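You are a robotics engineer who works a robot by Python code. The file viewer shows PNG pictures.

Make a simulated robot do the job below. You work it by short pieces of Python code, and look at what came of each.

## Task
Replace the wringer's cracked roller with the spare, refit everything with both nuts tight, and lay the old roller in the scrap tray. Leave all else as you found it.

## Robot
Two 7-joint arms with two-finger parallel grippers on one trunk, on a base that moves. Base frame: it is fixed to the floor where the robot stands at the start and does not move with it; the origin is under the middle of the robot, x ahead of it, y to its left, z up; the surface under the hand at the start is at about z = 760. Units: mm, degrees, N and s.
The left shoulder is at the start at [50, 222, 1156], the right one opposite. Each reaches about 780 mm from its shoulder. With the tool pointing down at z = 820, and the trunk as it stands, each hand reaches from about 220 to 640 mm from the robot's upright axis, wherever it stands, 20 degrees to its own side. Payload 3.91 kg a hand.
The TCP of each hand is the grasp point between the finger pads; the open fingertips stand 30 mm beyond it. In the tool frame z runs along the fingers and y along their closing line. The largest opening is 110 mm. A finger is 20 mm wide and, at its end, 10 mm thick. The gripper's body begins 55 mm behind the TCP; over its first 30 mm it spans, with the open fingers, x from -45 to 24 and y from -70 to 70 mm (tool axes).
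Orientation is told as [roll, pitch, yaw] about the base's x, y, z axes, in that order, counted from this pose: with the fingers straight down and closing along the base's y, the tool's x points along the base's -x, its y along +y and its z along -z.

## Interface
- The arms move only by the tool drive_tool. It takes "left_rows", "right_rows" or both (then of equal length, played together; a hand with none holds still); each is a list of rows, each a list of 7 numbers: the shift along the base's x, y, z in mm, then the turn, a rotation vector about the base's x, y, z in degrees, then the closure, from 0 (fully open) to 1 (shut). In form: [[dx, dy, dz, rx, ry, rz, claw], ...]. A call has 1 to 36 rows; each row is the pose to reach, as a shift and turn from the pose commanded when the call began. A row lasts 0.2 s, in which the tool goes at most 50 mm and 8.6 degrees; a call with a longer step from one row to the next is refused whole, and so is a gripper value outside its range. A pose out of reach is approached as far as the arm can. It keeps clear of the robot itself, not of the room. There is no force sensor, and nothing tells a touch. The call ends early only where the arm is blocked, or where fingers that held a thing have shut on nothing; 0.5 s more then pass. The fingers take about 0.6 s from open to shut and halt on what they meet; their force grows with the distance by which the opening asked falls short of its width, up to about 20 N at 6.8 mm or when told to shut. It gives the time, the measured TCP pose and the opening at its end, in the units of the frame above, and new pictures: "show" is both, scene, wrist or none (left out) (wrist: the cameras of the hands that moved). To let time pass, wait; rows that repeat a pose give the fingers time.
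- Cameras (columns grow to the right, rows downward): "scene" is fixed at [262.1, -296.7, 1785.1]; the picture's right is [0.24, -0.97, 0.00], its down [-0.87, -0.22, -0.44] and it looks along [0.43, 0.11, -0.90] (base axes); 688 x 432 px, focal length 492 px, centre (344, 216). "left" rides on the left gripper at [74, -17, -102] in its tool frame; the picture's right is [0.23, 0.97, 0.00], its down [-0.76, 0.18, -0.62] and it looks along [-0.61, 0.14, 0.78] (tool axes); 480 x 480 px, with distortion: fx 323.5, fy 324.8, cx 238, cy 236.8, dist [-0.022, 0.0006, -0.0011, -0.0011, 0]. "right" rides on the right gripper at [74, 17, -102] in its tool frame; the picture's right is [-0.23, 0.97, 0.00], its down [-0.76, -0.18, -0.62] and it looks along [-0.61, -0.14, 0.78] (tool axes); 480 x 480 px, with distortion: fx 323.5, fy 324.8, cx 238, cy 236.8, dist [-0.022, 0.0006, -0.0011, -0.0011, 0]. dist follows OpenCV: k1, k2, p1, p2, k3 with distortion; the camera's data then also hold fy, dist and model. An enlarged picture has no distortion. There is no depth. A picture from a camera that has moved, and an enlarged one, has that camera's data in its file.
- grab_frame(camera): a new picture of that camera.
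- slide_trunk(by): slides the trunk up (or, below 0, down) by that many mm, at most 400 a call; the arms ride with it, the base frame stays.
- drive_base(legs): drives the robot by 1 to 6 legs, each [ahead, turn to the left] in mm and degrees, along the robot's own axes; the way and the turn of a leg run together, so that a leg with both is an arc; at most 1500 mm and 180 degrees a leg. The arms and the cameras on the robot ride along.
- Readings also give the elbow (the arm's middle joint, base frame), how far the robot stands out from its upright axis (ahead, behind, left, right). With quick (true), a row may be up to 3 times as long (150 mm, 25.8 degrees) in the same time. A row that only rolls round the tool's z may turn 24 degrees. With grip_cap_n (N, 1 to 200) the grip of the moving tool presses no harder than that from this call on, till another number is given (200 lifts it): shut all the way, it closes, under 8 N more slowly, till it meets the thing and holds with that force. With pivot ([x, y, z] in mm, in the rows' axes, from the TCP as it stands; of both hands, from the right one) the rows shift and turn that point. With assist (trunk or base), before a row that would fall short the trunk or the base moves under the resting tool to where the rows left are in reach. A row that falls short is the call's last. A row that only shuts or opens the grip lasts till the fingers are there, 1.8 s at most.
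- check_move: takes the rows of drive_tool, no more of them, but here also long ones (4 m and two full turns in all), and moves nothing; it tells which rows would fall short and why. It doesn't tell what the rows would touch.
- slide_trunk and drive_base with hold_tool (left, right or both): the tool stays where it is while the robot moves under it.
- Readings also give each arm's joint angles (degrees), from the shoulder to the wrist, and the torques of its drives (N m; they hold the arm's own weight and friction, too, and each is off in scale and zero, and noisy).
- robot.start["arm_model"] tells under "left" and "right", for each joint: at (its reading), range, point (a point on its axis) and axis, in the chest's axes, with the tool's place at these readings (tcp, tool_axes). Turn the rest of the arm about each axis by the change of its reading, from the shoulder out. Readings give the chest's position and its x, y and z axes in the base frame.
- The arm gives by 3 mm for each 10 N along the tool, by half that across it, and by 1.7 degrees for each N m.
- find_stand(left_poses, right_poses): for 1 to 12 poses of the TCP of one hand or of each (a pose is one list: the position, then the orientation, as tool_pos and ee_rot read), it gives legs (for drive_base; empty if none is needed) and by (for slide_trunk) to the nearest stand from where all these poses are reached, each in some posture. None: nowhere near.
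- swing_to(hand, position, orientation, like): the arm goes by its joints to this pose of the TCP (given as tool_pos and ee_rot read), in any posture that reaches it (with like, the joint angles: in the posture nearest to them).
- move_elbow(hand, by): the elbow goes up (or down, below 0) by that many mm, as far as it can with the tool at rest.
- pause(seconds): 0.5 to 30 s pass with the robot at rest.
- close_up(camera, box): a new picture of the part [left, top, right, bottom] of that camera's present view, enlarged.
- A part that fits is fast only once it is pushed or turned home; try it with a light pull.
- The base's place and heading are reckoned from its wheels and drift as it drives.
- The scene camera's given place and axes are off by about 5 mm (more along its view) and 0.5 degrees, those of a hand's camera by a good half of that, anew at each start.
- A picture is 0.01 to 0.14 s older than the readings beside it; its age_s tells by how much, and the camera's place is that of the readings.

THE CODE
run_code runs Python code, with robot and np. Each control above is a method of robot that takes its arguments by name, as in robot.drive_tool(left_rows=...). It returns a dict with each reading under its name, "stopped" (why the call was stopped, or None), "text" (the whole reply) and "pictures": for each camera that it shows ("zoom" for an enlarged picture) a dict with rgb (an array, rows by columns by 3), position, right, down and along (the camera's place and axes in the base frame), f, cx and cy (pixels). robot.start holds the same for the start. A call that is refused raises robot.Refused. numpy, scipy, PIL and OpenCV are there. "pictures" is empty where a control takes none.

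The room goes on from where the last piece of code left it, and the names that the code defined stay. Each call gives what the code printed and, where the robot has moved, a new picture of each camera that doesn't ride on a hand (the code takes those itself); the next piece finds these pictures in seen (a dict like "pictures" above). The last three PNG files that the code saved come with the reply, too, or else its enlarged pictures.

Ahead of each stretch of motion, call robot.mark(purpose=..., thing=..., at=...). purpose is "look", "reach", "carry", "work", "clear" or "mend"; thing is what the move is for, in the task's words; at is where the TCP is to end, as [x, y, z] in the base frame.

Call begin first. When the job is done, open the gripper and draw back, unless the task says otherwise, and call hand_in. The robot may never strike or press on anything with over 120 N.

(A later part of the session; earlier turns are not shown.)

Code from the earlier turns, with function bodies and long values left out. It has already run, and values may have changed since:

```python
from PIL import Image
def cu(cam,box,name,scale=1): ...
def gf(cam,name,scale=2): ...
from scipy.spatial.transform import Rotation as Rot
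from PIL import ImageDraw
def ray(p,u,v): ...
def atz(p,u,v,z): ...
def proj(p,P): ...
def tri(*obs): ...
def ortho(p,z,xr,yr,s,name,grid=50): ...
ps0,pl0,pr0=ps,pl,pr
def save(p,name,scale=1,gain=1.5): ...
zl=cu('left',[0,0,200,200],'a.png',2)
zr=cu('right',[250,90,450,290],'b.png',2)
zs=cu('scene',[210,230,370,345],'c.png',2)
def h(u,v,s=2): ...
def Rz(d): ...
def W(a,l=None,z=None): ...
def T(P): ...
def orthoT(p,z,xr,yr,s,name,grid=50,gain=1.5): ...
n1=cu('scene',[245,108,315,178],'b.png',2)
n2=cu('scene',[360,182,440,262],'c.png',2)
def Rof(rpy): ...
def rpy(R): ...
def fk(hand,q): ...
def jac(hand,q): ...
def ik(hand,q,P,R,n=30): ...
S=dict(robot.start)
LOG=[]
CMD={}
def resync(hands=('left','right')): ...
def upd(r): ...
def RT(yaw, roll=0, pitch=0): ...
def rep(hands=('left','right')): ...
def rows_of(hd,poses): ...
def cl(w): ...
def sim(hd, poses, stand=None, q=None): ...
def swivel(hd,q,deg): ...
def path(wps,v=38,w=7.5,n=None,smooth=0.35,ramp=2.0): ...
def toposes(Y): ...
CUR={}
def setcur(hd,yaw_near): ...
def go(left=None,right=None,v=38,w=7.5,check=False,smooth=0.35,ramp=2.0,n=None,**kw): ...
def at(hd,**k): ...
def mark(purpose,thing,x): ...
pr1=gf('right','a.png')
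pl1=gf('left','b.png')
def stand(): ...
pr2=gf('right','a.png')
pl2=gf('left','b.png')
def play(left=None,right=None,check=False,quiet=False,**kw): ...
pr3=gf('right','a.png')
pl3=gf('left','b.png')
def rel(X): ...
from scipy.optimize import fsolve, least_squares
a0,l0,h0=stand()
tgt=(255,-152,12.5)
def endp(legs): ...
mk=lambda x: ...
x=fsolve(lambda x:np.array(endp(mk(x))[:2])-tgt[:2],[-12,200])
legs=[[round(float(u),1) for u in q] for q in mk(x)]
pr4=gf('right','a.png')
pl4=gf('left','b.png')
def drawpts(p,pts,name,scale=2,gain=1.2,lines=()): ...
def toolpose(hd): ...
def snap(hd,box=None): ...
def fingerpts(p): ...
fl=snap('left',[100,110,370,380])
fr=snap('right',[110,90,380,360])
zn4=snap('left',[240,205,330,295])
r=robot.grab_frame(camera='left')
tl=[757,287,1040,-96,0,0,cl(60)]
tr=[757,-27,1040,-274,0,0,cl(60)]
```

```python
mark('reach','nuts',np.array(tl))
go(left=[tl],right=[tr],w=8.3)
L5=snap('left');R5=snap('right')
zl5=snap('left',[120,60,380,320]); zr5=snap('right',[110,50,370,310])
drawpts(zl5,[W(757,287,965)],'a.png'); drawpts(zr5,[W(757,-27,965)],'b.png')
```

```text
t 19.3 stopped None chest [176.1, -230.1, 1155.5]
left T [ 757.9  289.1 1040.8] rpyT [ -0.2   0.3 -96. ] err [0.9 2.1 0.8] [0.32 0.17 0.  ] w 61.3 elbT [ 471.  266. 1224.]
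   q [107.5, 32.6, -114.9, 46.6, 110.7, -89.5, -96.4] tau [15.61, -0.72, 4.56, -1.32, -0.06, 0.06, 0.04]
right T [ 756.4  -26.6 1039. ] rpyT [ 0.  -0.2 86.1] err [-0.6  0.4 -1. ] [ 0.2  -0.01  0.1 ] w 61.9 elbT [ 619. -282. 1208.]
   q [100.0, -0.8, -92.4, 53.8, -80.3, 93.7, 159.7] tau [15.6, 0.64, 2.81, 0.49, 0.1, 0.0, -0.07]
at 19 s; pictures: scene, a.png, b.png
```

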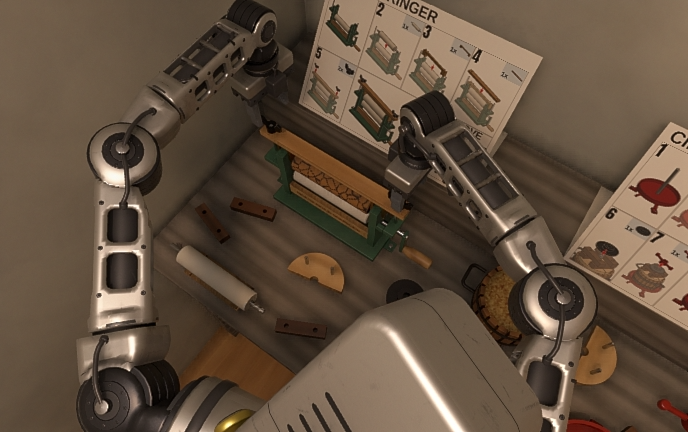

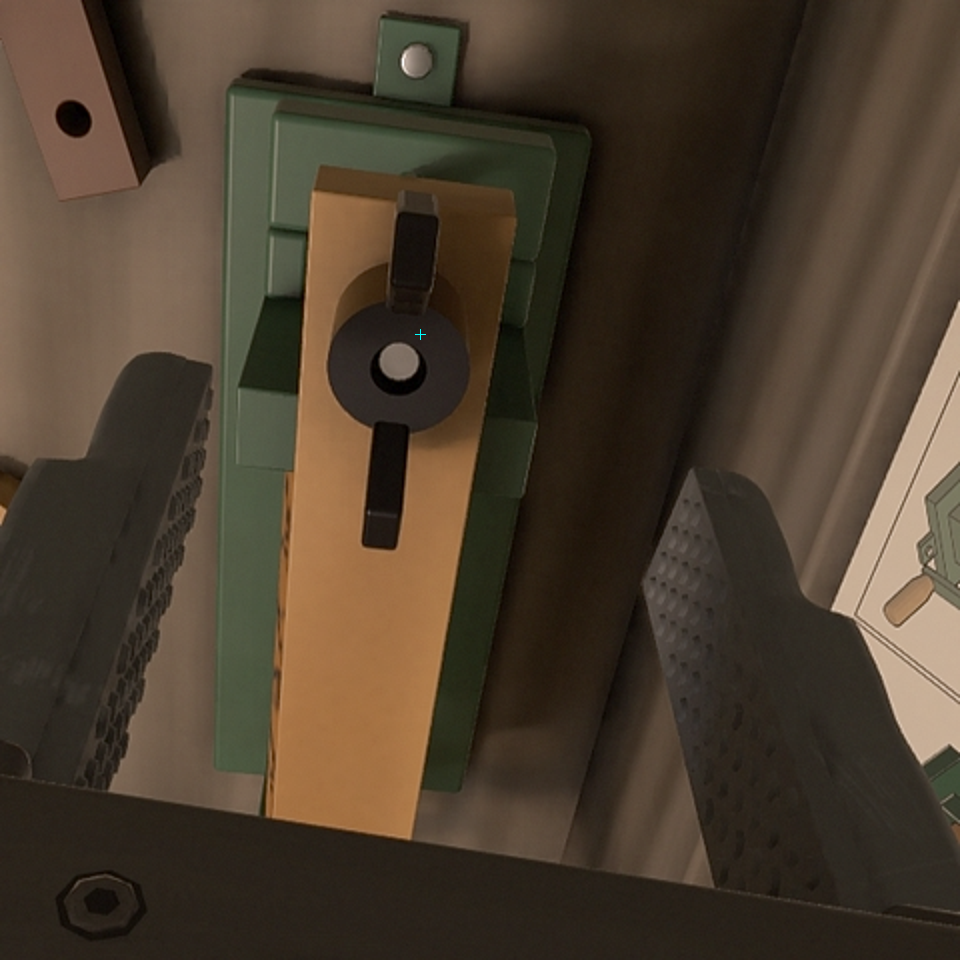

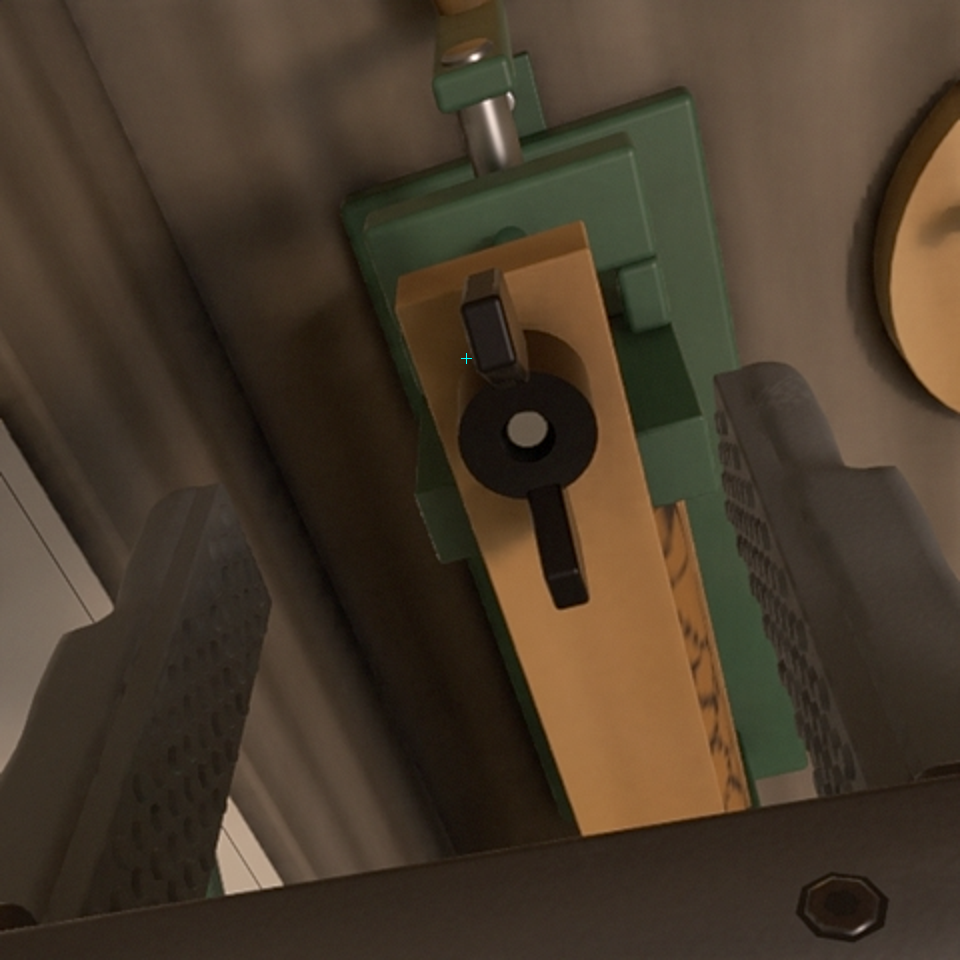

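```python
np.set_printoptions(suppress=True,linewidth=170)
def nomount(hd):
    s=1 if hd=='left' else -1
    al=np.array([-0.6071,0.1417*s,0.7818]);al/=np.linalg.norm(al); ri=np.cross([0,0,-1],al);ri/=np.linalg.norm(ri)
    return np.array([73.9,-17.25*s,-102.0]),np.stack([ri,np.cross(al,ri),al],1)
print(nomount('left')[1].T)
def camM(p): return Rot.from_matrix(np.stack([p['right'],p['down'],p['along']],1)).as_matrix()
def tool_from_pic(p,hd):
    t,M=nomount(hd); R=camM(p)@M.T; return np.array(p['position'])-R@t,R
def norm_xy(p,u,v):
    o,d=ray(p,*h(u,v)); d=np.linalg.solve(np.stack([p['right'],p['down'],p['along']],1),d); return d[:2]/d[2]
VIEWS={};OBS=[];FOBS=[]
def addview(name,hd,p,s=None,g=2):
    if hd=='scene': VIEWS[name]=dict(hd=hd,P=np.array(p['position']),R=camM(p),g=0);return
    P,R=tool_from_pic(p,hd)
    P2,R2=(np.array(s[hd+'_tool_pos']),Rof(s[hd+'_ee_rot'])) if s else (p['P'],p['R'])
    VIEWS[name]=dict(hd=hd,P=(P+P2)/2,R=Rot.from_matrix([R,R2]).mean().as_matrix(),g=g,cP=p.get('cP'),cR=p.get('cR'))
def addobs(view,p,d):
    for k,(u,v) in d.items(): OBS.append((view,k,norm_xy(p,u,v),max(0.8/p['f'],0.0005)))
def addf(hd,p,d):
    for k,(u,v) in d.items(): FOBS.append((hd,p['w'],k,norm_xy(p,u,v)))
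addview('S','scene',ps0)
for nm,hd,p,s,g in [('L0','left',pl0,robot.start,0),('R0','right',pr0,robot.start,0),('L1','left',pl1,LOG[0],0),('R1','right',pr1,LOG[0],0),('L2','left',pl2,LOG[2],1),('L3','left',pl3,LOG[3],1),('L4','left',fl,None,2),('R4','right',fr,None,2),('L5','left',zl5,None,2),('R5','right',zr5,None,2)]: addview(nm,hd,p,s,g)
# keys: (kind, sign along a, sign along l)
addobs('S',n1,{('nut',0,1):(578,206),('bt',-1,1):(439,276),('bb',-1,1):(449,325),('po',-1,1):(638,570),('pi',-1,1):(719,620),('ear',-1,1):(495,600)})
addobs('S',n2,{('nut',0,-1):(689,212),('bt',-1,-1):(727,384),('bb',-1,-1):(723,416),('pi',-1,-1):(360,319),('po',-1,-1):(439,369),('ear',-1,-1):(609,590),('base',-1,-1):(394,836),('bolt',0,-1):(591,684)})
addobs('L5',zl5,{('nut',0,1):(398.5,367.5),('bt',-1,1):(313,190),('bt',1,1):(516,218),('bb',-1,1):(319,166),('bb',1,1):(513,190),('po',-1,1):(238,388),('po',1,1):(535,421),('pi',-1,1):(237,465),('pi',1,1):(523,496),('ear',-1,1):(273,113),('ear',1,1):(556,149),('base',-1,1):(228,88),('base',1,1):(592,133),('base',-1,-1):(215,770),('base',1,-1):(461,792),('bolt',0,1):(417,61),'b1r':(73,118)})
addobs('R5',zr5,{('nut',0,-1):(528,435),('bt',-1,-1):(589,249),('bt',1,-1):(396,310),('bb',-1,-1):(583,221),('bb',1,-1):(399,277),('po',-1,-1):(702,415),('po',1,-1):(416,494),('pi',1,-1):(441,562),('ear',-1,-1):(633,148),('ear',1,-1):(364,229),('base',-1,-1):(689,93),('base',1,-1):(341,207),('base',-1,1):(807,767)})
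addobs('L4',zn4,{('nut',0,-1):(461,478),('bt',-1,-1):(229,512),('bt',1,-1):(576,535)})
addobs('L4',fl,{('base',-1,-1):(459,110),('pi',-1,-1):(547,239),('po',-1,-1):(541,298),('pi',1,-1):(774,258),('po',1,-1):(759,315),'disc':(374,340)})
addobs('L4',pl4,{'b3l':(90,148),'b3r':(155,242),'pinL':(299,90),'pinR':(328,209)})
addobs('R4',pr4,{'disc':(250,198),'b3r':(208,443),'b3l':(166,481),'pinR':(52,346)})
addobs('L0',pl0,{'b2l':(440,390),'b2r':(387,338),'b1l':(344,412),'b1r':(271,394),('bolt',0,1):(259,473)})
addobs('L0',zl,{'pinL':(166,627),'b3l':(170,10),'dtop':(359,535),'crad':(668,168)})
addobs('R0',zr,{'pinL':(403,781),'pinR':(203,791),'b3l':(366,297),'b3r':(144,365),'dtop':(498,629),'crad':(789,205)}); addobs('R0',pr0,{'disc':(371,504)})
addobs('S',zs,{'pinL':(809,201),'pinR':(1006,284),'dtop':(670,291),'crad':(287,606),'b2r':(152,6)})
addobs('S',ps0,{'b2l':(408,424),'b1l':(481,408),'b1r':(530,422),'disc':(814,592)})
addobs('L1',pl1,{'b3l':(103,112),'b3r':(15,126),'b2r':(448,345),'b2l':(509,383),'b1r':(352,423),'b1l':(423,425),('bolt',0,1):(358,500),('bolt',0,-1):(17,412)})
addobs('R1',pr1,{'b3l':(703,205),'b3r':(615,272),'disc':(495,503)})
addobs('L2',pl2,{'b3r':(628,74),'disc':(554,360),'pinL':(844,181),'pinR':(751,238)})
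addobs('L3',pl3,{'b3r':(392,16),'disc':(763,50)})
addf('left',fl,{(1,-1):(197,157),(1,1):(809,287),(-1,1):(757,401)}); addf('right',fr,{(1,-1):(146,336),(-1,-1):(201,449),(1,1):(764,202)})
addf('left',zl5,{(1,-1):(211,365),(1,1):(694,468),(-1,1):(642,586)}); addf('right',zr5,{(1,-1):(217,484),(-1,-1):(271,602),(1,1):(715,376)})
KIND={'nut':[0,155,965],'bt':[18,173,943],'bb':[18,173,930],'po':[28,125,915],'pi':[28,107,915],'ear':[32,167,870],'base':[55,140,767],'bolt':[0,152,762]}
rv=lambda d:Rot.from_rotvec(np.radians(d)).as_matrix()
def BA(show=True):
    global X_
    names={};x0=[]
    def add(k,v): names[k]=slice(len(x0),len(x0)+len(v)); x0.extend(v)
    add('wr',[755,133,0]);add('fin',[9.3,30,0])
    for hd in('left','right'):add('m'+hd,[0]*6);add('c'+hd,[0]*6)
    for g in(0,1):add(('g',g),[0]*3)
    for k,v in KIND.items():add(k,v)
    for k in VIEWS:add(('v',k),[0]*6)
    for k in {o[1] for o in OBS if isinstance(o[1],str)}:add(k,list(W(600,100,775)))
    def res(x,detail=False):
        G=lambda k:x[names[k]];r=[];cams={}
        for k,V in VIEWS.items():
            d=G(('v',k));P=V['P']+d[:3];R=rv(d[3:])@V['R']
            if V['hd']=='scene': r+=[*d[:3]/6,*d[3:]/0.5]
            else:
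                r+=[*d[:3]/0.7,*d[3:]/0.09]
                if V.get('cP') is not None:
                    c=G('c'+V['hd']); r+=[*(P-V['cP']-c[:3])/0.6,*(np.degrees(Rot.from_matrix(R@V['cR'].T).as_rotvec())-V['cR']@c[3:])/0.12]
                t,M=nomount(V['hd']);m=G('m'+V['hd']);P=P+R@(t+m[:3]);R=R@rv(m[3:])@M
            if V['g']<2: g=G(('g',V['g']));P=Rz(g[2])@P+[g[0],g[1],0];R=Rz(g[2])@R
            cams[k]=(P,R)
        for hd in('left','right'): m=G('m'+hd);c=G('c'+hd);r+=[*m[:3]/3,*m[3:]/0.35,*c[:3]/2,*c[3:]/0.2]
        for g in(0,1):r+=list(G(('g',g))/[10,10,1.5])
        for k,v in KIND.items(): r+=list((G(k)-v)/100)
        f=G('fin');r+=list((f-[9.5,30,0])/[1,0.7,0.7]);w=G('wr');Rw=Rz(w[2]);det=[]
        r+=list((G('bt')-G('bb'))[:2]/0.3)
        for vw,k,xy,sg in OBS:
            X=G(k) if isinstance(k,str) else W(Rw@(G(k[0])*[k[1],k[2],1])+[w[0],w[1],0])
            P,R=cams[vw];c=R.T@(X-P);e=c[:2]/c[2]-xy;s=np.hypot(sg,(0.7 if k[0] in('ear','base') else 0.25)/c[2]);r+=list(e/s);det.append((vw,k,(e*c[2]).round(1),np.linalg.norm(e/s)))
        for hd,wd,k,xy in FOBS:
            t,M=nomount(hd);m=G('m'+hd);c=(rv(m[3:])@M).T@(np.array([k[0]*f[0],k[1]*(wd+f[2])/2,f[1]])-t-m[:3]);e=(c[:2]/c[2]-xy)*c[2];r+=list(e/0.25);det.append((hd,k,e.round(1),np.linalg.norm(e/.25)))
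        return (det,cams) if detail else np.array(r)
    so=least_squares(res,np.array(x0,float),max_nfev=30); so=least_squares(res,so.x,loss='soft_l1',f_scale=2,max_nfev=10)
    X_={k:so.x[s] for k,s in names.items()}; sd=np.sqrt(np.diag(np.linalg.inv(so.jac.T@so.jac)))
    det,cams=res(so.x,True);X_['cams']=cams
    if show:
        for k,s in names.items():
            if k[0]!='v' or k[1] in list(VIEWS)[-4:]: print(k,(T(X_[k]) if k in {o[1] for o in OBS} else X_[k]).round(2),'+-',sd[s].round(2))
        print('cost',so.cost,len(so.fun),len(so.x));print([d[:3] for d in det if d[3]>2.5])
BA()
```

```text
[[ 0.22729554  0.97382583  0.        ]
 [-0.76139012  0.17771204 -0.62346091]
 [-0.60714234  0.14170988  0.78185452]]
wr [751.49 136.08  -0.12] +- [0.42 0.45 0.1 ]
fin [ 9.63 30.2   0.89] +- [0.11 0.68 0.45]
mleft [ 2.27 -1.33 -2.31  0.08  0.19  0.07] +- [0.7  0.34 0.99 0.08 0.13 0.1 ]
cleft [ 1.67  0.43  0.12  0.07  0.17 -0.02] +- [0.59 0.64 0.6  0.09 0.1  0.09]
mright [ 1.09 -0.6  -2.33 -0.03 -0.42  0.14] +- [0.68 0.34 0.98 0.1  0.15 0.1 ]
cright [-0.29  0.54 -0.33 -0.07 -0.11 -0.05] +- [0.58 0.61 0.6  0.09 0.1  0.1 ]
('g', 0) [ 1.69  6.63 -0.04] +- [1.16 2.01 0.16]
('g', 1) [ 2.02  4.63 -0.6 ] +- [1.51 2.74 0.27]
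nut [  0.   151.84 975.  ] +- [100.     0.38   1.04]
bt [ 15.88 171.39 958.63] +- [0.13 0.39 1.06]
bb [ 15.91 171.46 945.15] +- [0.16 0.4  1.2 ]
po [ 29.56 123.38 930.24] +- [0.19 0.33 1.1 ]
pi [ 29.7  106.16 930.28] +- [0.21 0.32 1.1 ]
ear [ 29.43 163.18 884.53] +- [0.35 0.5  1.58]
base [ 54.05 139.06 769.08] +- [0.36 0.43 1.85]
bolt [  0.   151.71 761.48] +- [100.     0.5    2.01]
('v', 'L4') [ 0.26  0.54  0.12  0.04 -0.01  0.01] +- [0.45 0.54 0.52 0.08 0.07 0.07]
('v', 'R4') [ 0.14 -0.12 -0.02  0.02 -0.    0.01] +- [0.55 0.57 0.56 0.08 0.08 0.08]
('v', 'L5') [-0.3  -0.24 -0.56 -0.06 -0.03 -0.  ] +- [0.52 0.56 0.56 0.08 0.07 0.07]
('v', 'R5') [-0.28 -0.33  0.19 -0.03  0.01 -0.03] +- [0.47 0.54 0.53 0.08 0.07 0.08]
b3r [501.44   9.51 776.32] +- [0.76 0.79 1.6 ]
b3l [474.46  63.21 776.87] +- [0.75 0.8  1.5 ]
crad [441.58 172.54 759.82] +- [0.9  0.88 1.79]
pinL [608.39 108.99 813.02] +- [0.7  0.63 1.55]
b2r [556.25 316.97 778.77] +- [1.48 1.12 3.18]
b1l [635.52 320.47 778.39] +- [2.83 1.14 4.55]
b1r [653.84 263.27 777.49] +- [0.78 0.75 1.86]
disc [ 667.74 -106.09  774.44] +- [0.74 0.8  1.79]
dtop [573.49 136.71 776.14] +- [0.85 0.69 1.77]
pinR [619.95  49.85 812.28] +- [0.69 0.65 1.59]
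b2l [572.06 374.49 780.46] +- [3.05 1.4  5.4 ]
cost 30.366337108826254 379 159
[]
at 19 s; pictures: none, as the robot has not moved
```

```python
def cal(p,view=None,mode='avg'):
    q=dict(p); hd=p.get('hand','scene')
    if view or hd=='scene': P,R=X_['cams'][view or 'S']
    else:
        P1,R1=tool_from_pic(p,hd); c=X_['c'+hd]
        P3=p['cP']+c[:3]; R3=rv(p['cR']@c[3:])@p['cR']
        wt=dict(avg=[1,1,2],meas=[1,1,0],cmd=[0,0,1],tool=[1,1,1])[mode]
        P=np.average([P1,p['P'],P3],0,wt); R=Rot.from_matrix([R1,p['R'],R3]).mean(wt).as_matrix()
        if mode=='tool': P=np.zeros(3);R=np.eye(3)
        q['tP'],q['tR']=P,R
        t,M=nomount(hd);m=X_['m'+hd];P=P+R@(t+m[:3]);R=R@rv(m[3:])@M
    q.update(position=P,right=R[:,0],down=R[:,1],along=R[:,2]); return q
def pz(p,uv,z): return T(atz(p,*h(*uv),z)).round(1)
a=cal(zl5,'L5');b=cal(zr5,'R5');c=cal(zn4,'L4');s1=cal(n1);s2=cal(n2)
w1=T(tri((a,*h(416,213)),(s1,*h(443,94)))[0]); w2=T(tri((a,*h(379,547)),(s1,*h(699,249)))[0]); print(w1,w2,np.degrees(np.arctan2(*(w1-w2)[1::-1])))
w1=T(tri((b,*h(480,298)),(s2,*h(828,267)))[0]); w2=T(tri((b,*h(572,605)),(s2,*h(565,107)))[0]); print(w1,w2,np.degrees(np.arctan2(*(w2-w1)[1::-1])))
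print('hub',np.linalg.norm(pz(a,(328,362),975)-pz(a,(469,373),975)),'bore',np.linalg.norm(pz(a,(371,367),975)-pz(a,(426,371),975)),'tip',np.linalg.norm(pz(a,(379,361),972)-pz(a,(419,363),972)))
print('tip z',[pz(a,(399,361.5),z) for z in (970,972,974)])
NL=np.array([751.8,287.9]);NR=np.array([751.2,-15.7])
OFF={hd:T(X_['c'+hd][:3]) for hd in('left','right')};print(OFF)
```

```text
[751.80042659 314.29662514 984.5       ] [751.57905911 261.29708744 984.7       ] 89.76068944768966
[751.08604305 -42.13331139 984.2       ] [751.35739967  10.45695734 985.3       ] 89.70436638995054
hub 21.718655575334353 bore 8.509406559801922 tip 6.3198101237299396
tip z [array([751.9, 286.6, 970. ]), array([751.8, 287.5, 972. ]), array([751.8, 288.4, 974. ])]
{'left': array([1.40096195, 0.9971474 , 0.11826496]), 'right': array([-0.46544498,  0.40351066, -0.32824084])}
at 19 s; pictures: none, as the robot has not moved
```

```python
def tp(hd,a,l,z,yaw,roll=0,pitch=0,c=None):
    return np.array([a-OFF[hd][0],l-OFF[hd][1],z-OFF[hd][2],yaw,roll,pitch,CUR[hd][6] if c is None else c])
ZN=991.5
tl=tp('left',*NL,ZN,-90.2,c=cl(36));tr=tp('right',*NR,ZN,-270.2,c=cl(36))
mark('reach','nuts',tl)
up=np.array([0,0,25,0,0,0,-0.08])
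go(left=[tl+up,tl],right=[tr+up,tr],v=20)
BOX={'left':[160,100,340,280],'right':[140,100,320,280]}
def circ(c,r,R=np.eye(3)): t=np.linspace(0,2*np.pi,49); return np.array(c)+np.stack([r*np.cos(t),r*np.sin(t),0*t],1)@R.T
def nutview(hd,name,zt=16.5):
    p=snap(hd,BOX[hd]); q=cal(p,mode='tool')
    im=drawpts(q,[[0,0,zt]],name,gain=1.6,lines=[circ([0,0,zt],10.86)]); return p
zl6=nutview('left','a.png');zr6=nutview('right','b.png')
```

```text
t 20.9 stopped None chest [176.1, -230.0, 1155.5]
left T [750.6 288.2 991.3] rpyT [  0.1   0.  -90.2] err [ 0.2  1.3 -0.1] [-0.  -0.1 -0. ] w 37.4 elbT [ 465.  279. 1204.]
   q [103.4, 35.9, -114.7, 52.5, 108.7, -83.6, -88.1] tau [15.39, -1.3, 5.03, -1.57, -0.01, 0.01, -0.01]
right T [750.9 -15.  990.8] rpyT [ 0.1 -0.1 90. ] err [-0.7  1.1 -1. ] [0.1 0.1 0.2] w 34.8 elbT [ 623. -272. 1182.]
   q [95.4, -2.1, -94.6, 54.5, -82.7, 89.2, 157.5] tau [15.72, 0.78, 2.81, 1.12, 0.05, -0.04, -0.05]
at 21 s; pictures: scene, a.png, b.png
```

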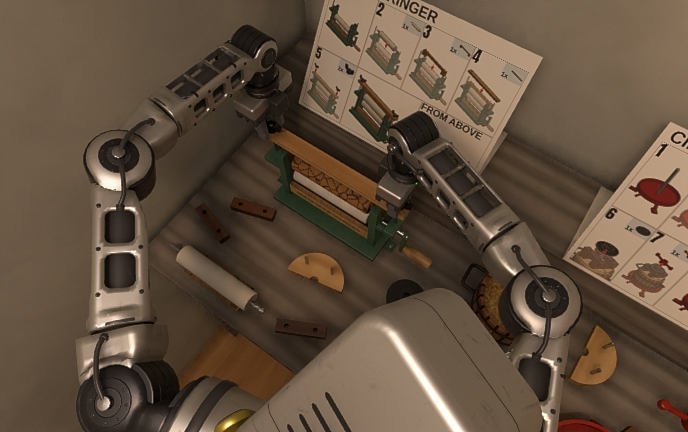

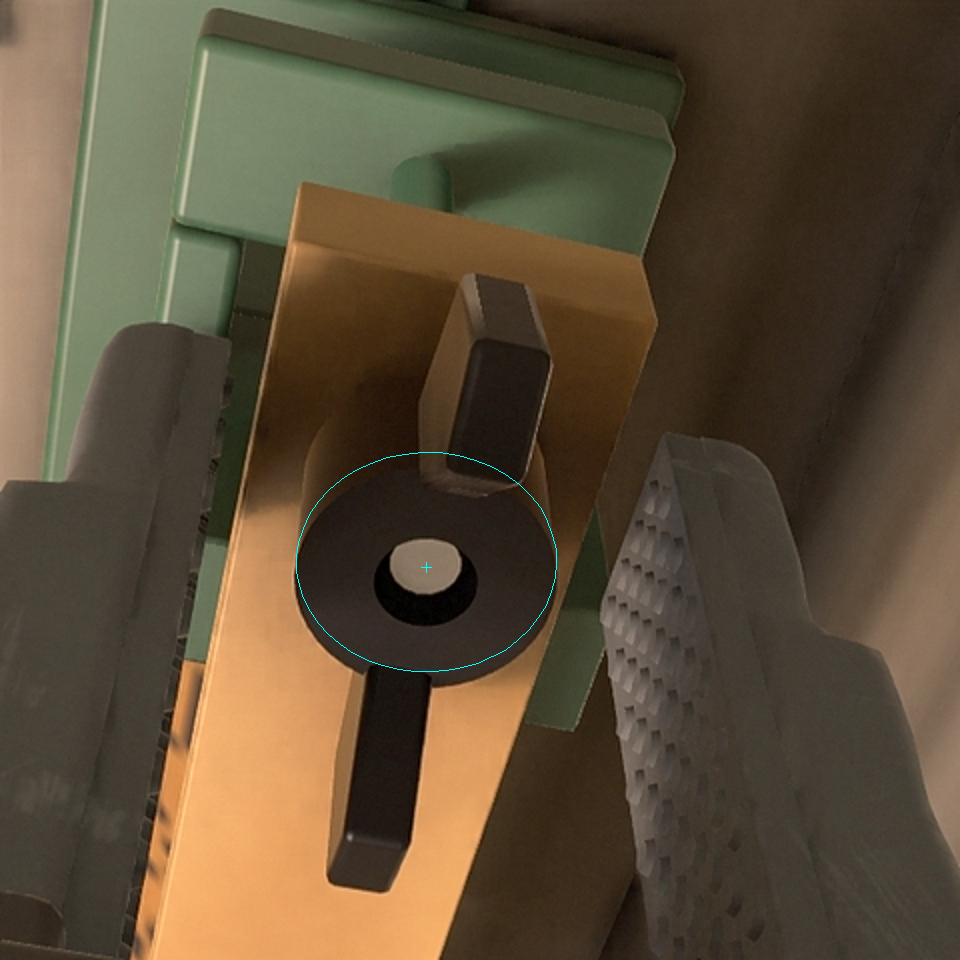

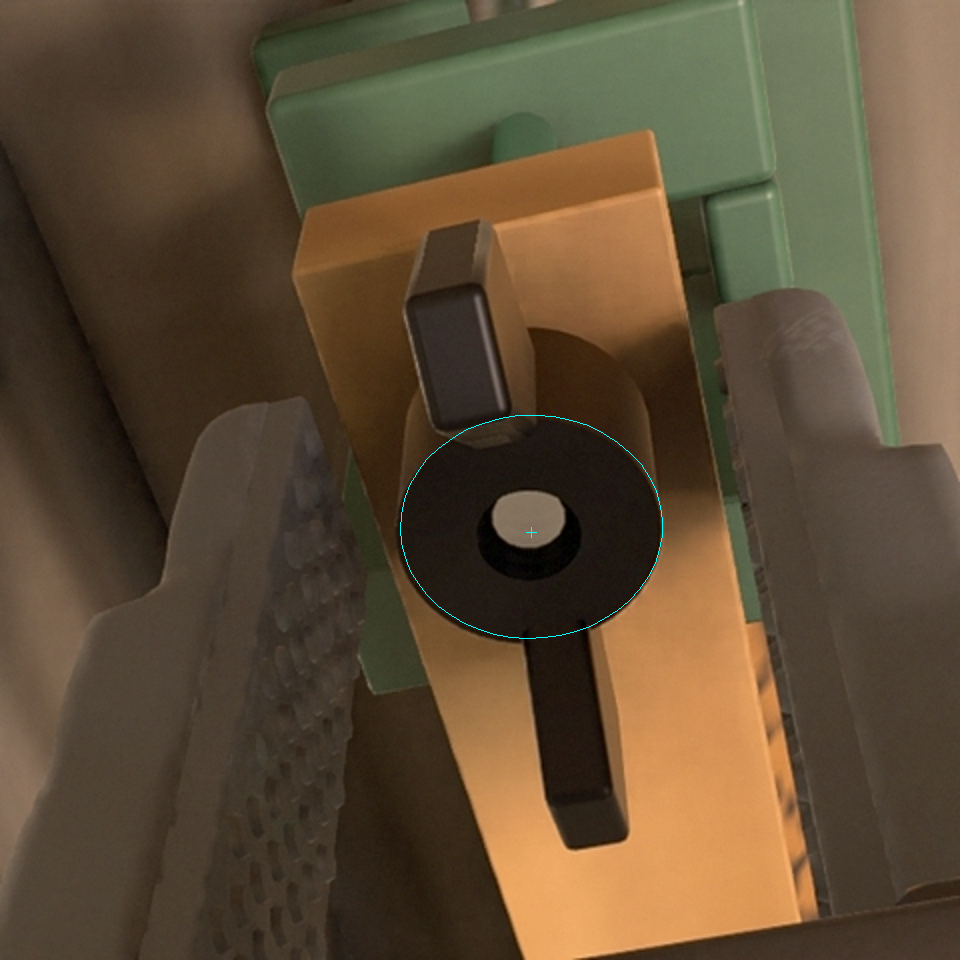

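```python
addview('L6','left',zl6);addview('R6','right',zr6)
addobs('L6',zl6,{('nut',0,1):(425.5,583),('bt',-1,1):(289,241),('bt',1,1):(657,323),('bb',-1,1):(301,181),('bb',1,1):(642,257),('pi',1,1):(574,730),('ear',-1,1):(198,34),('ear',1,1):(677,147)})
addobs('R6',zr6,{('nut',0,-1):(529,536),('bt',-1,-1):(663,187),('bt',1,-1):(294,274),('bb',-1,-1):(653,129),('bb',1,-1):(306,209),('pi',1,-1):(372,694),('ear',1,-1):(268,103)})
addf('left',zl6,{(1,-1):(231,340),(1,1):(666,432),(-1,1):(600,606)}); addf('right',zr6,{(1,-1):(304,396),(-1,-1):(366,566),(1,1):(714,307)})
BA(False); print({k:X_[k].round(2) for k in('wr','mleft','mright','cleft','cright','nut','bt','fin')})
def intool(p,uv,zt): return atz(cal(p,mode='tool'),*h(*uv),zt).round(2)
eL=intool(zl6,(425.5,583),16.3);eR=intool(zr6,(529,536),16.3);print(eL,eR)
dL=T(CMD['left'][1]@[eL[0],eL[1],0]);dR=T(CMD['right'][1]@[eR[0],eR[1],0]);print(dL,dR)
assert max(abs(dL).max(),abs(dR).max())<2
def seq(**d):
    kw={k:d.pop(k) for k in list(d) if k not in('left','right')}
    r=play(**{k:toposes(np.array(v)) for k,v in d.items()},**kw)
    for k,v in d.items(): CUR[k]=np.array(v[-1],float)
    return r
def turnrows(x,dyaw,step=22,dz=0,n=None,ease=True):
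    n=n or int(np.ceil(abs(dyaw)/step))+(1 if ease else 0); w=np.ones(n)
    if ease and n>2: w[0]=w[-1]=0.5
    s=np.cumsum(w)/w.sum(); return [x+np.array([0,0,dz*t,dyaw*t,0,0,0]) for t in s]
xl=at('left',da=dL[0],dl=dL[1],c=cl(28));xr=at('right',da=dR[0],dl=dR[1],c=cl(28))
shut=lambda x,c=1.0:np.r_[x[:6],c]
mark('work','nuts',xl)
seq(left=[xl,shut(xl)],right=[xr,shut(xr)])
zl7=nutview('left',None);zr7=nutview('right',None)
seq(left=turnrows(CUR['left'],90,15),right=turnrows(CUR['right'],90,15))
zl8=nutview('left','a.png');zr8=nutview('right','b.png'); s8=cu('scene',[245,108,315,178],'c.png',2)
```

```text
{'wr': array([751.45, 136.2 ,  -0.11]), 'mleft': array([ 2.6 , -1.4 , -2.87,  0.09,  0.15,  0.05]), 'mright': array([ 1.49, -0.51, -2.87, -0.02, -0.49,  0.15]), 'cleft': array([ 1.68,  0.53,  0.11,  0.01,  0.13, -0.01]), 'cright': array([-0.09,  1.02, -0.36, -0.09, -0.09, -0.1 ]), 'nut': array([  0.  , 151.64, 976.1 ]), 'bt': array([ 15.87, 171.25, 959.59]), 'fin': array([ 9.59, 30.25,  1.28])}
[-1.57  0.26 16.3 ] [-0.32 -0.27 16.3 ]
[ 0.25451809 -1.570898    0.        ] [0.27111536 0.31905557 0.        ]
t 21.6 stopped None chest [174.8, -230.8, 1157.9]
left T [752.7 286.3 990.8] rpyT [  0.1   0.  -90.2] err [ 2.1  0.9 -0.6] [-0.  -0.1 -0. ] w 21.1 elbT [ 464.  275. 1211.]
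   q [104.3, 35.5, -116.9, 52.8, 110.4, -82.7, -88.1] tau [15.09, -2.0, 5.27, -1.1, 0.5, 0.03, -0.02]
right T [751.  -14.9 991.1] rpyT [ 0.1 -0.1 90. ] err [-0.9  0.8 -0.7] [0.1 0.1 0.2] w 21.1 elbT [ 625. -274. 1186.]
   q [95.3, -2.0, -94.7, 54.5, -82.7, 89.1, 157.5] tau [15.7, 0.45, 2.88, 0.93, 0.19, 0.01, -0.09]
t 23.4 stopped None chest [177.0, -231.3, 1156.0]
left T [756.5 287.4 991.2] rpyT [ 0.1 -0.8 -0. ] err [ 5.8  2.  -0.2] [ 0.1 -0.8  0.2] w 19.6 elbT [ 466.  275. 1221.]
   q [106.6, 34.2, -122.6, 52.2, 115.0, -80.2, 0.9] tau [13.9, -0.01, 3.99, 0.25, 1.07, -2.69, 0.07]
right T [749.9 -16.5 991.5] rpyT [   0.4   -0.4 -179.8] err [-2.  -0.7 -0.3] [-0.4  0.4  0.4] w 19.6 elbT [ 620. -274. 1177.]
   q [94.4, -2.1, -92.5, 54.5, -84.6, 90.9, 67.4] tau [16.13, 1.7, 2.64, -0.35, -1.09, -1.33, -0.17]
at 23 s; pictures: scene, a.png, b.png, c.png
```

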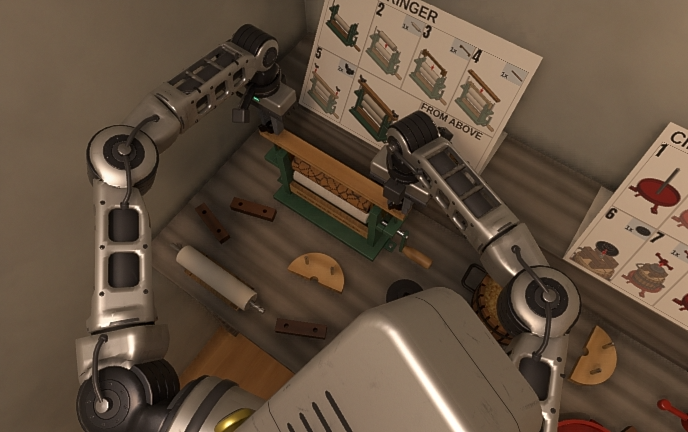

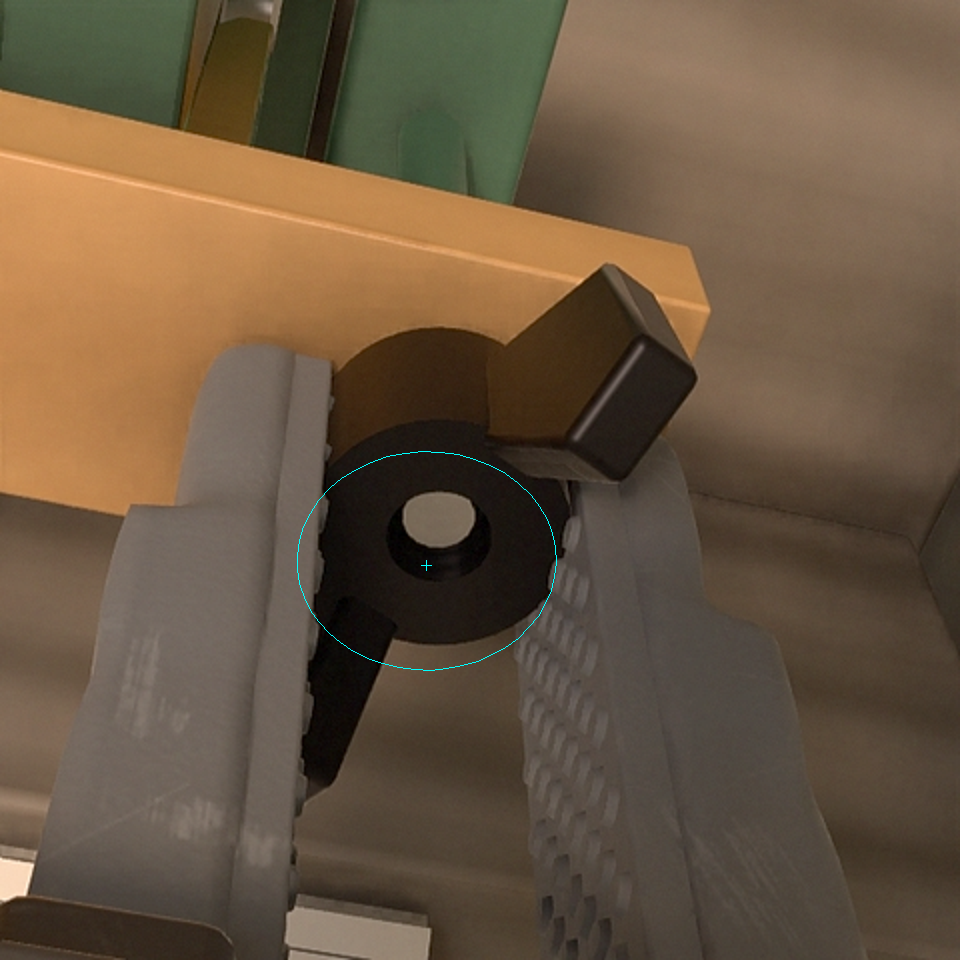

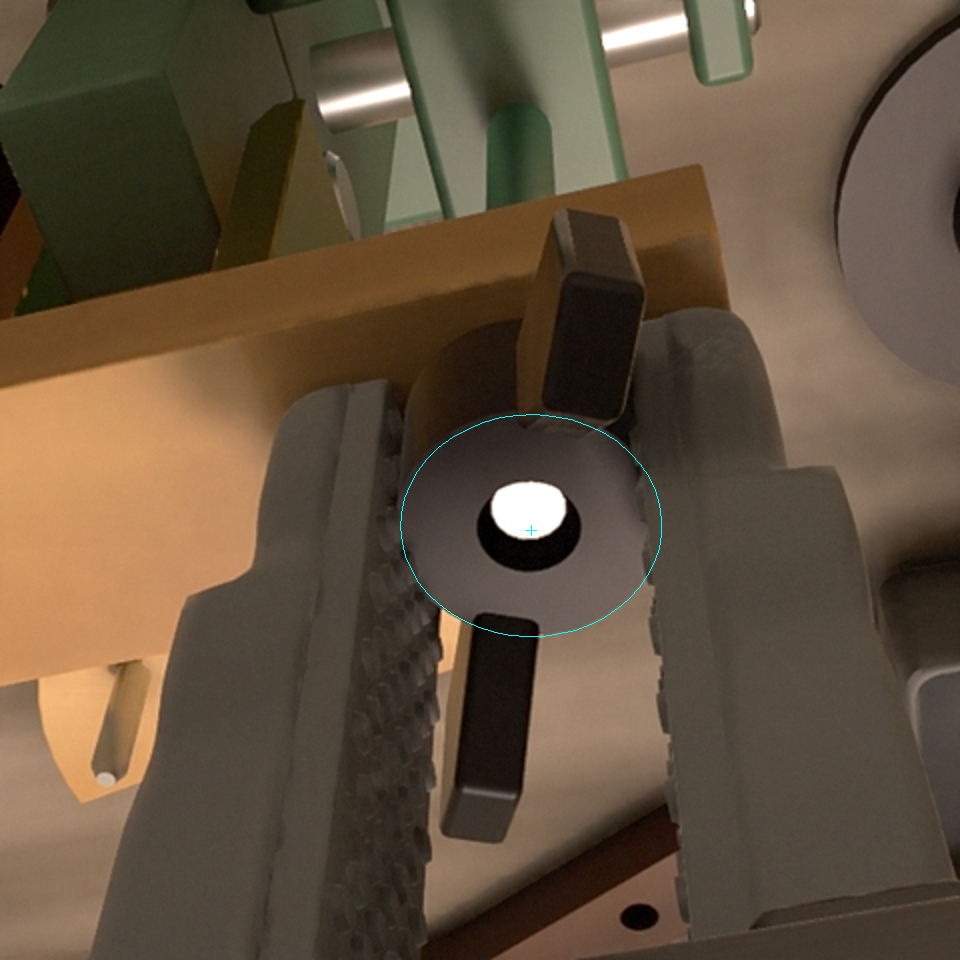

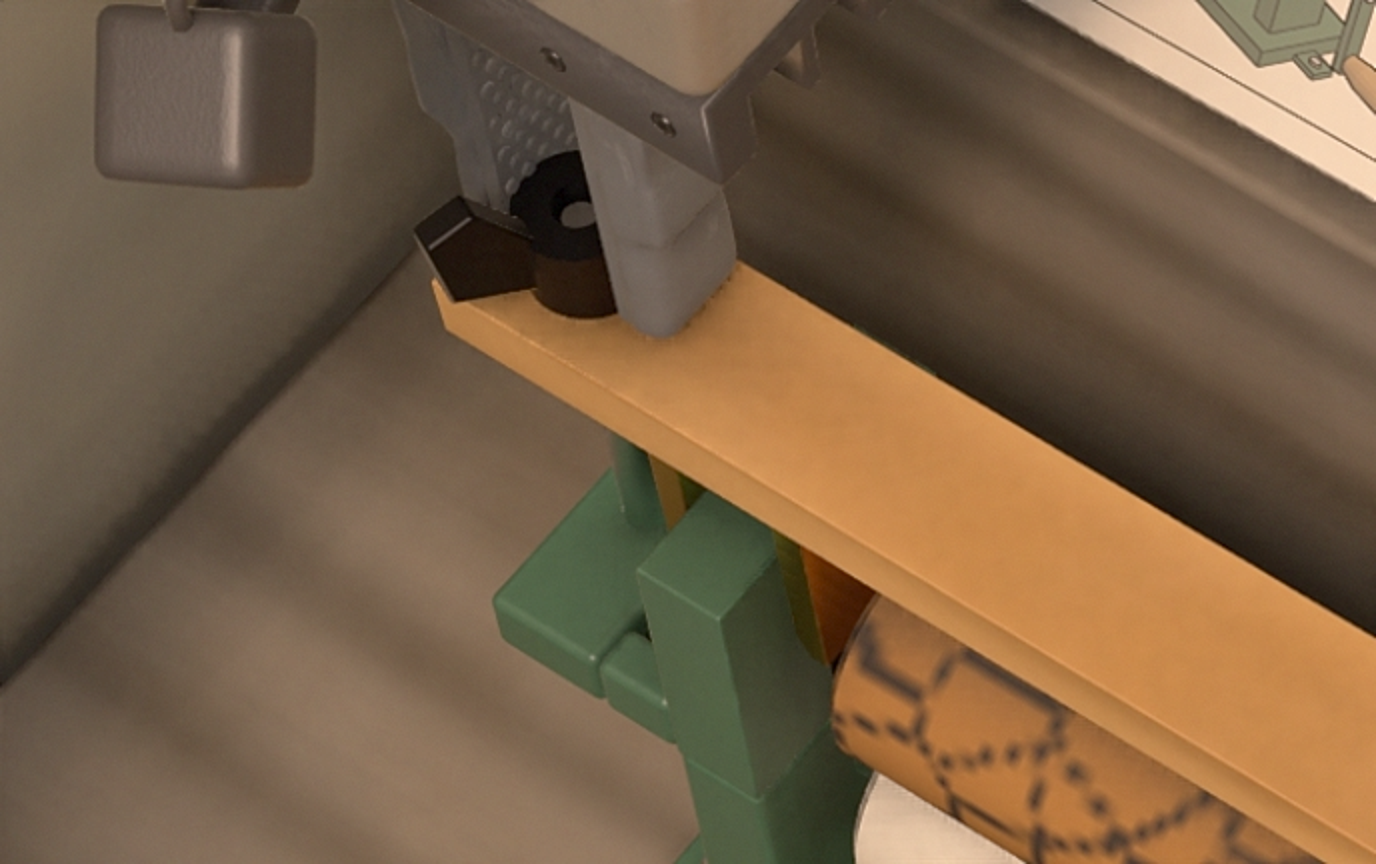

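```python
def nutlines(c,ang,R=np.eye(3)):
    # tool frame: z down; c = centre of hub top
    Q=R@Rz(ang); L=[circ(c,10.86,Q),circ(c,4.25,Q)]
    for s in(1,-1): L.append(np.array(c)+np.array([[s*19.5,3,-9.7],[s*26.5,3,-9.7],[s*26.5,-3,-9.7],[s*19.5,-3,-9.7],[s*19.5,3,-9.7]])@Q.T)
    return L
def ang_tool(p,near,far,zt):
    a=intool(p,near,zt-9.7);b=intool(p,far,zt-9.7); return round(float(np.degrees(np.arctan2(*(a-b)[1::-1]))),1),((a+b)/2).round(2),round(float(np.linalg.norm(a-b)),1)
print(intool(zl8,(439,536),15.5),ang_tool(zl8,(669,353),(310,780),15.5))
print(intool(zr8,(529,526),15.5),ang_tool(zr8,(605,275),(473,840),15.5))
def sheet(ims,name,cols=2):
    w,hh=ims[0].size; rows=(len(ims)+cols-1)//cols; o=Image.new('RGB',(w*cols,hh*rows))
    for i,m in enumerate(ims): o.paste(m,((i%cols)*w,(i//cols)*hh))
    o.save(name)
fp=lambda p:[[9.6,s*(p['w']+1.28)/2,30.25] for s in(1,-1)]
sheet([drawpts(cal(p,mode='tool'),fp(p),None,1.5,1.6,nutlines([0,0,15.5],0)) for p in(zl7,zr7,zl8,zr8)],'a.png')
print(pz(cal(n1),(439,276),959.6),pz(cal(n1),(432,281),959.6))
s8r=cu('scene',[360,182,440,262],'b.png',2)
```

```text
[ 3.69  0.15 15.5 ] (21.2, array([5.75, 2.26, 5.8 ]), 47.3)
[ 1.13  0.06 15.5 ] (24.0, array([1.16, 0.16, 5.8 ]), 53.4)
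[736.  307.3 959.6] [734.6 307.6 959.6]
at 23 s; pictures: a.png, b.png
```

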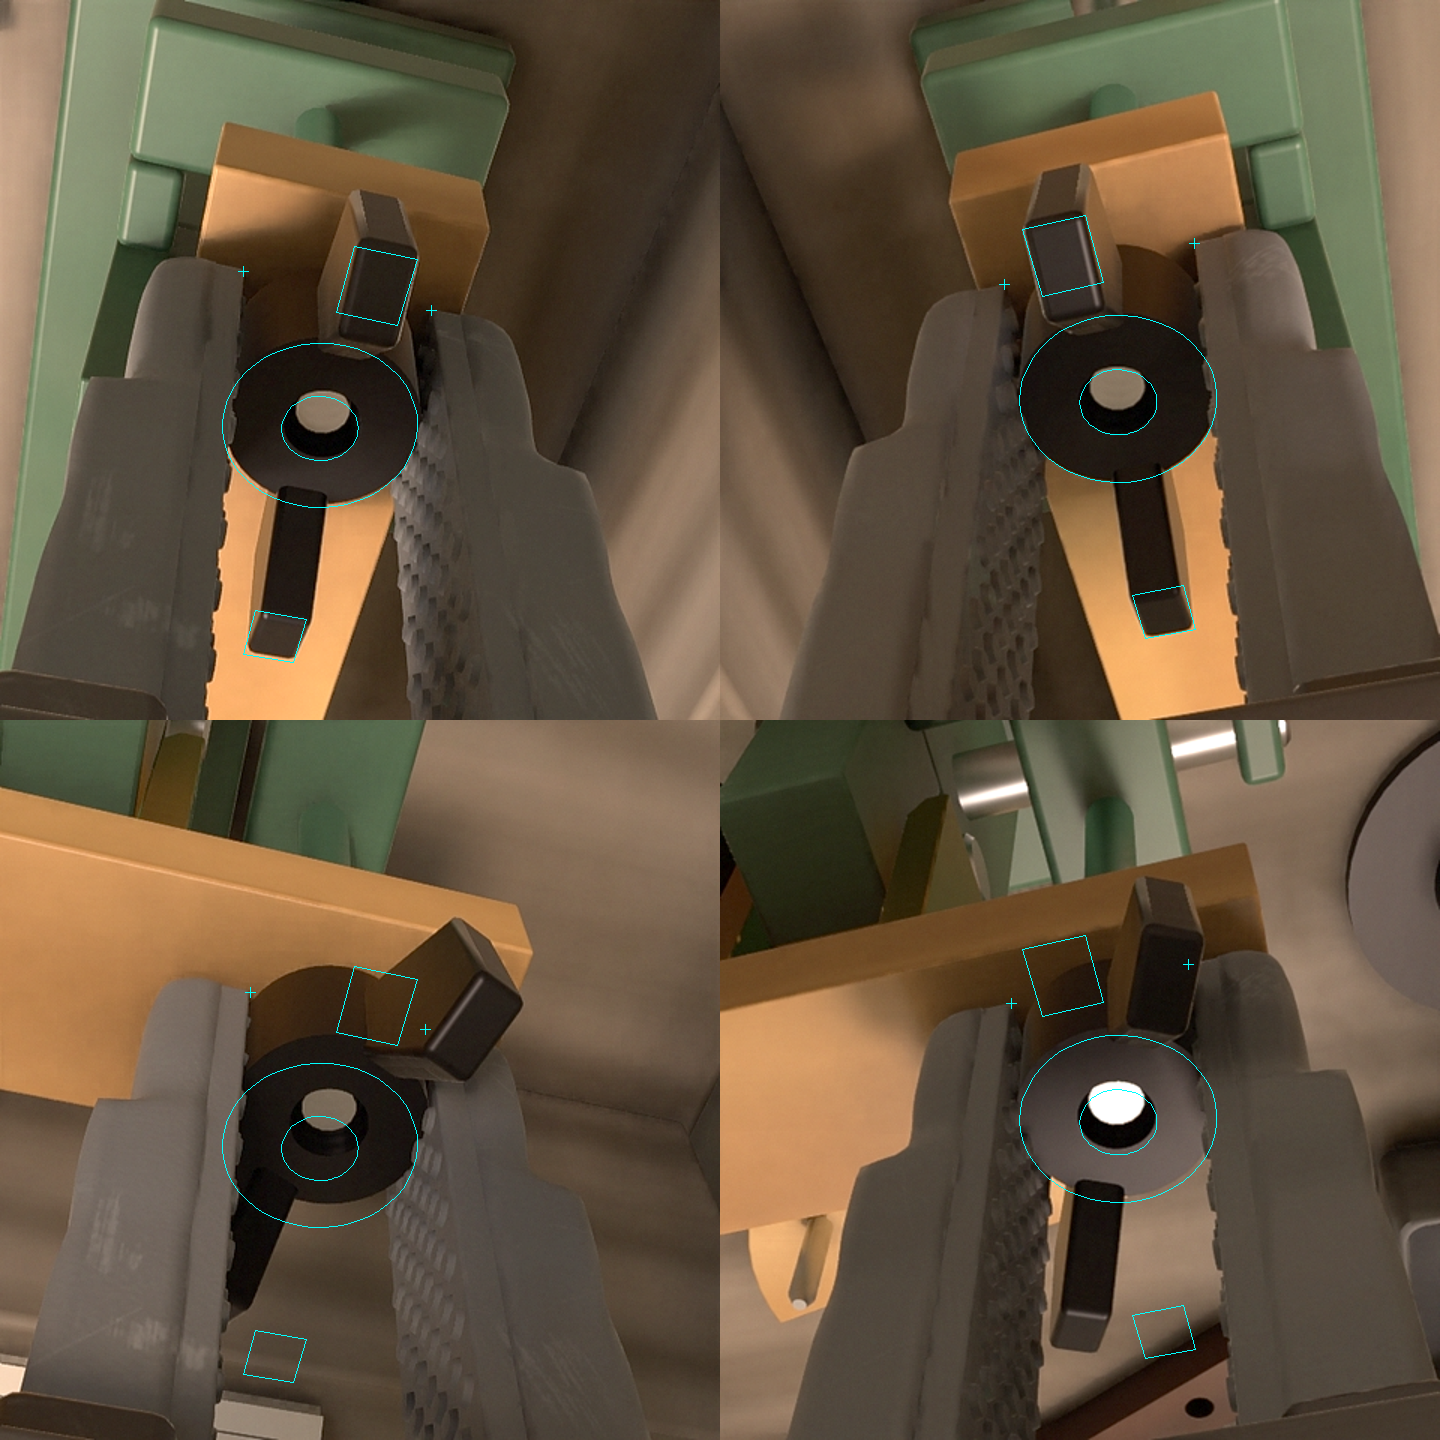

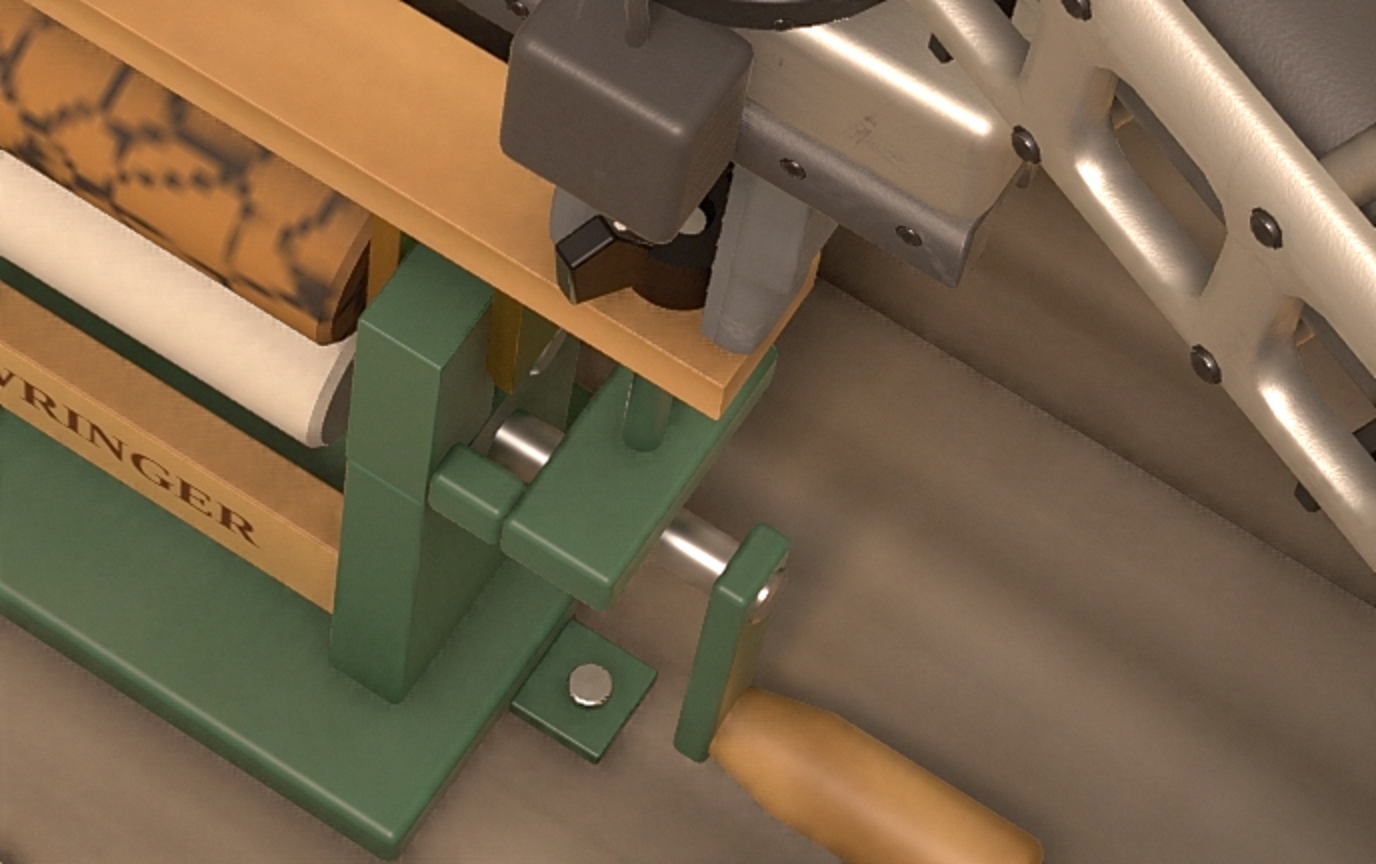

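```python
xl=at('left',dz=1,da=0.3,c=cl(28));xr=at('right',dz=1,c=cl(28))
mark('work','nuts',xl)
seq(left=[xl,xl,shut(xl)]+turnrows(shut(xl),165,n=12),right=[xr,xr,shut(xr)]+turnrows(shut(xr),230,n=12))
def nv2(name='a.png',zt=16.0,ang=(0,0)):
    ps=[snap(hd,BOX[hd]) for hd in('left','right')]
    sheet([drawpts(cal(p,mode='tool'),[[0,0,zt]],None,2,1.7) for p in ps],name); return ps
zl9,zr9=nv2(); s9=cu('scene',[245,108,315,178],'c.png',2)
```

```text
t 27.4 stopped None chest [175.0, -230.1, 1156.2]
left T [752.1 288.3 993.9] rpyT [ -0.3   0.1 164.7] err [1.2 3.  1.5] [ 0.26 -0.18 -0.1 ] w 19.6 elbT [ 467.  273. 1221.]
   q [107.3, 34.2, -124.0, 52.7, 116.0, -80.3, 165.5] tau [14.21, -3.01, 5.4, -0.68, 0.98, -0.04, 0.04]
right T [751.  -15.7 994.4] rpyT [ 0.2 -0.2 50.3] err [-0.9  0.1  1.6] [0.28 0.02 0.5 ] w 19.6 elbT [ 621. -275. 1173.]
   q [92.9, -1.7, -89.4, 55.0, -87.8, 91.8, -162.3] tau [14.67, -1.31, 3.04, 1.63, 0.03, -0.94, -0.17]
at 27 s; pictures: scene, a.png, c.png
```

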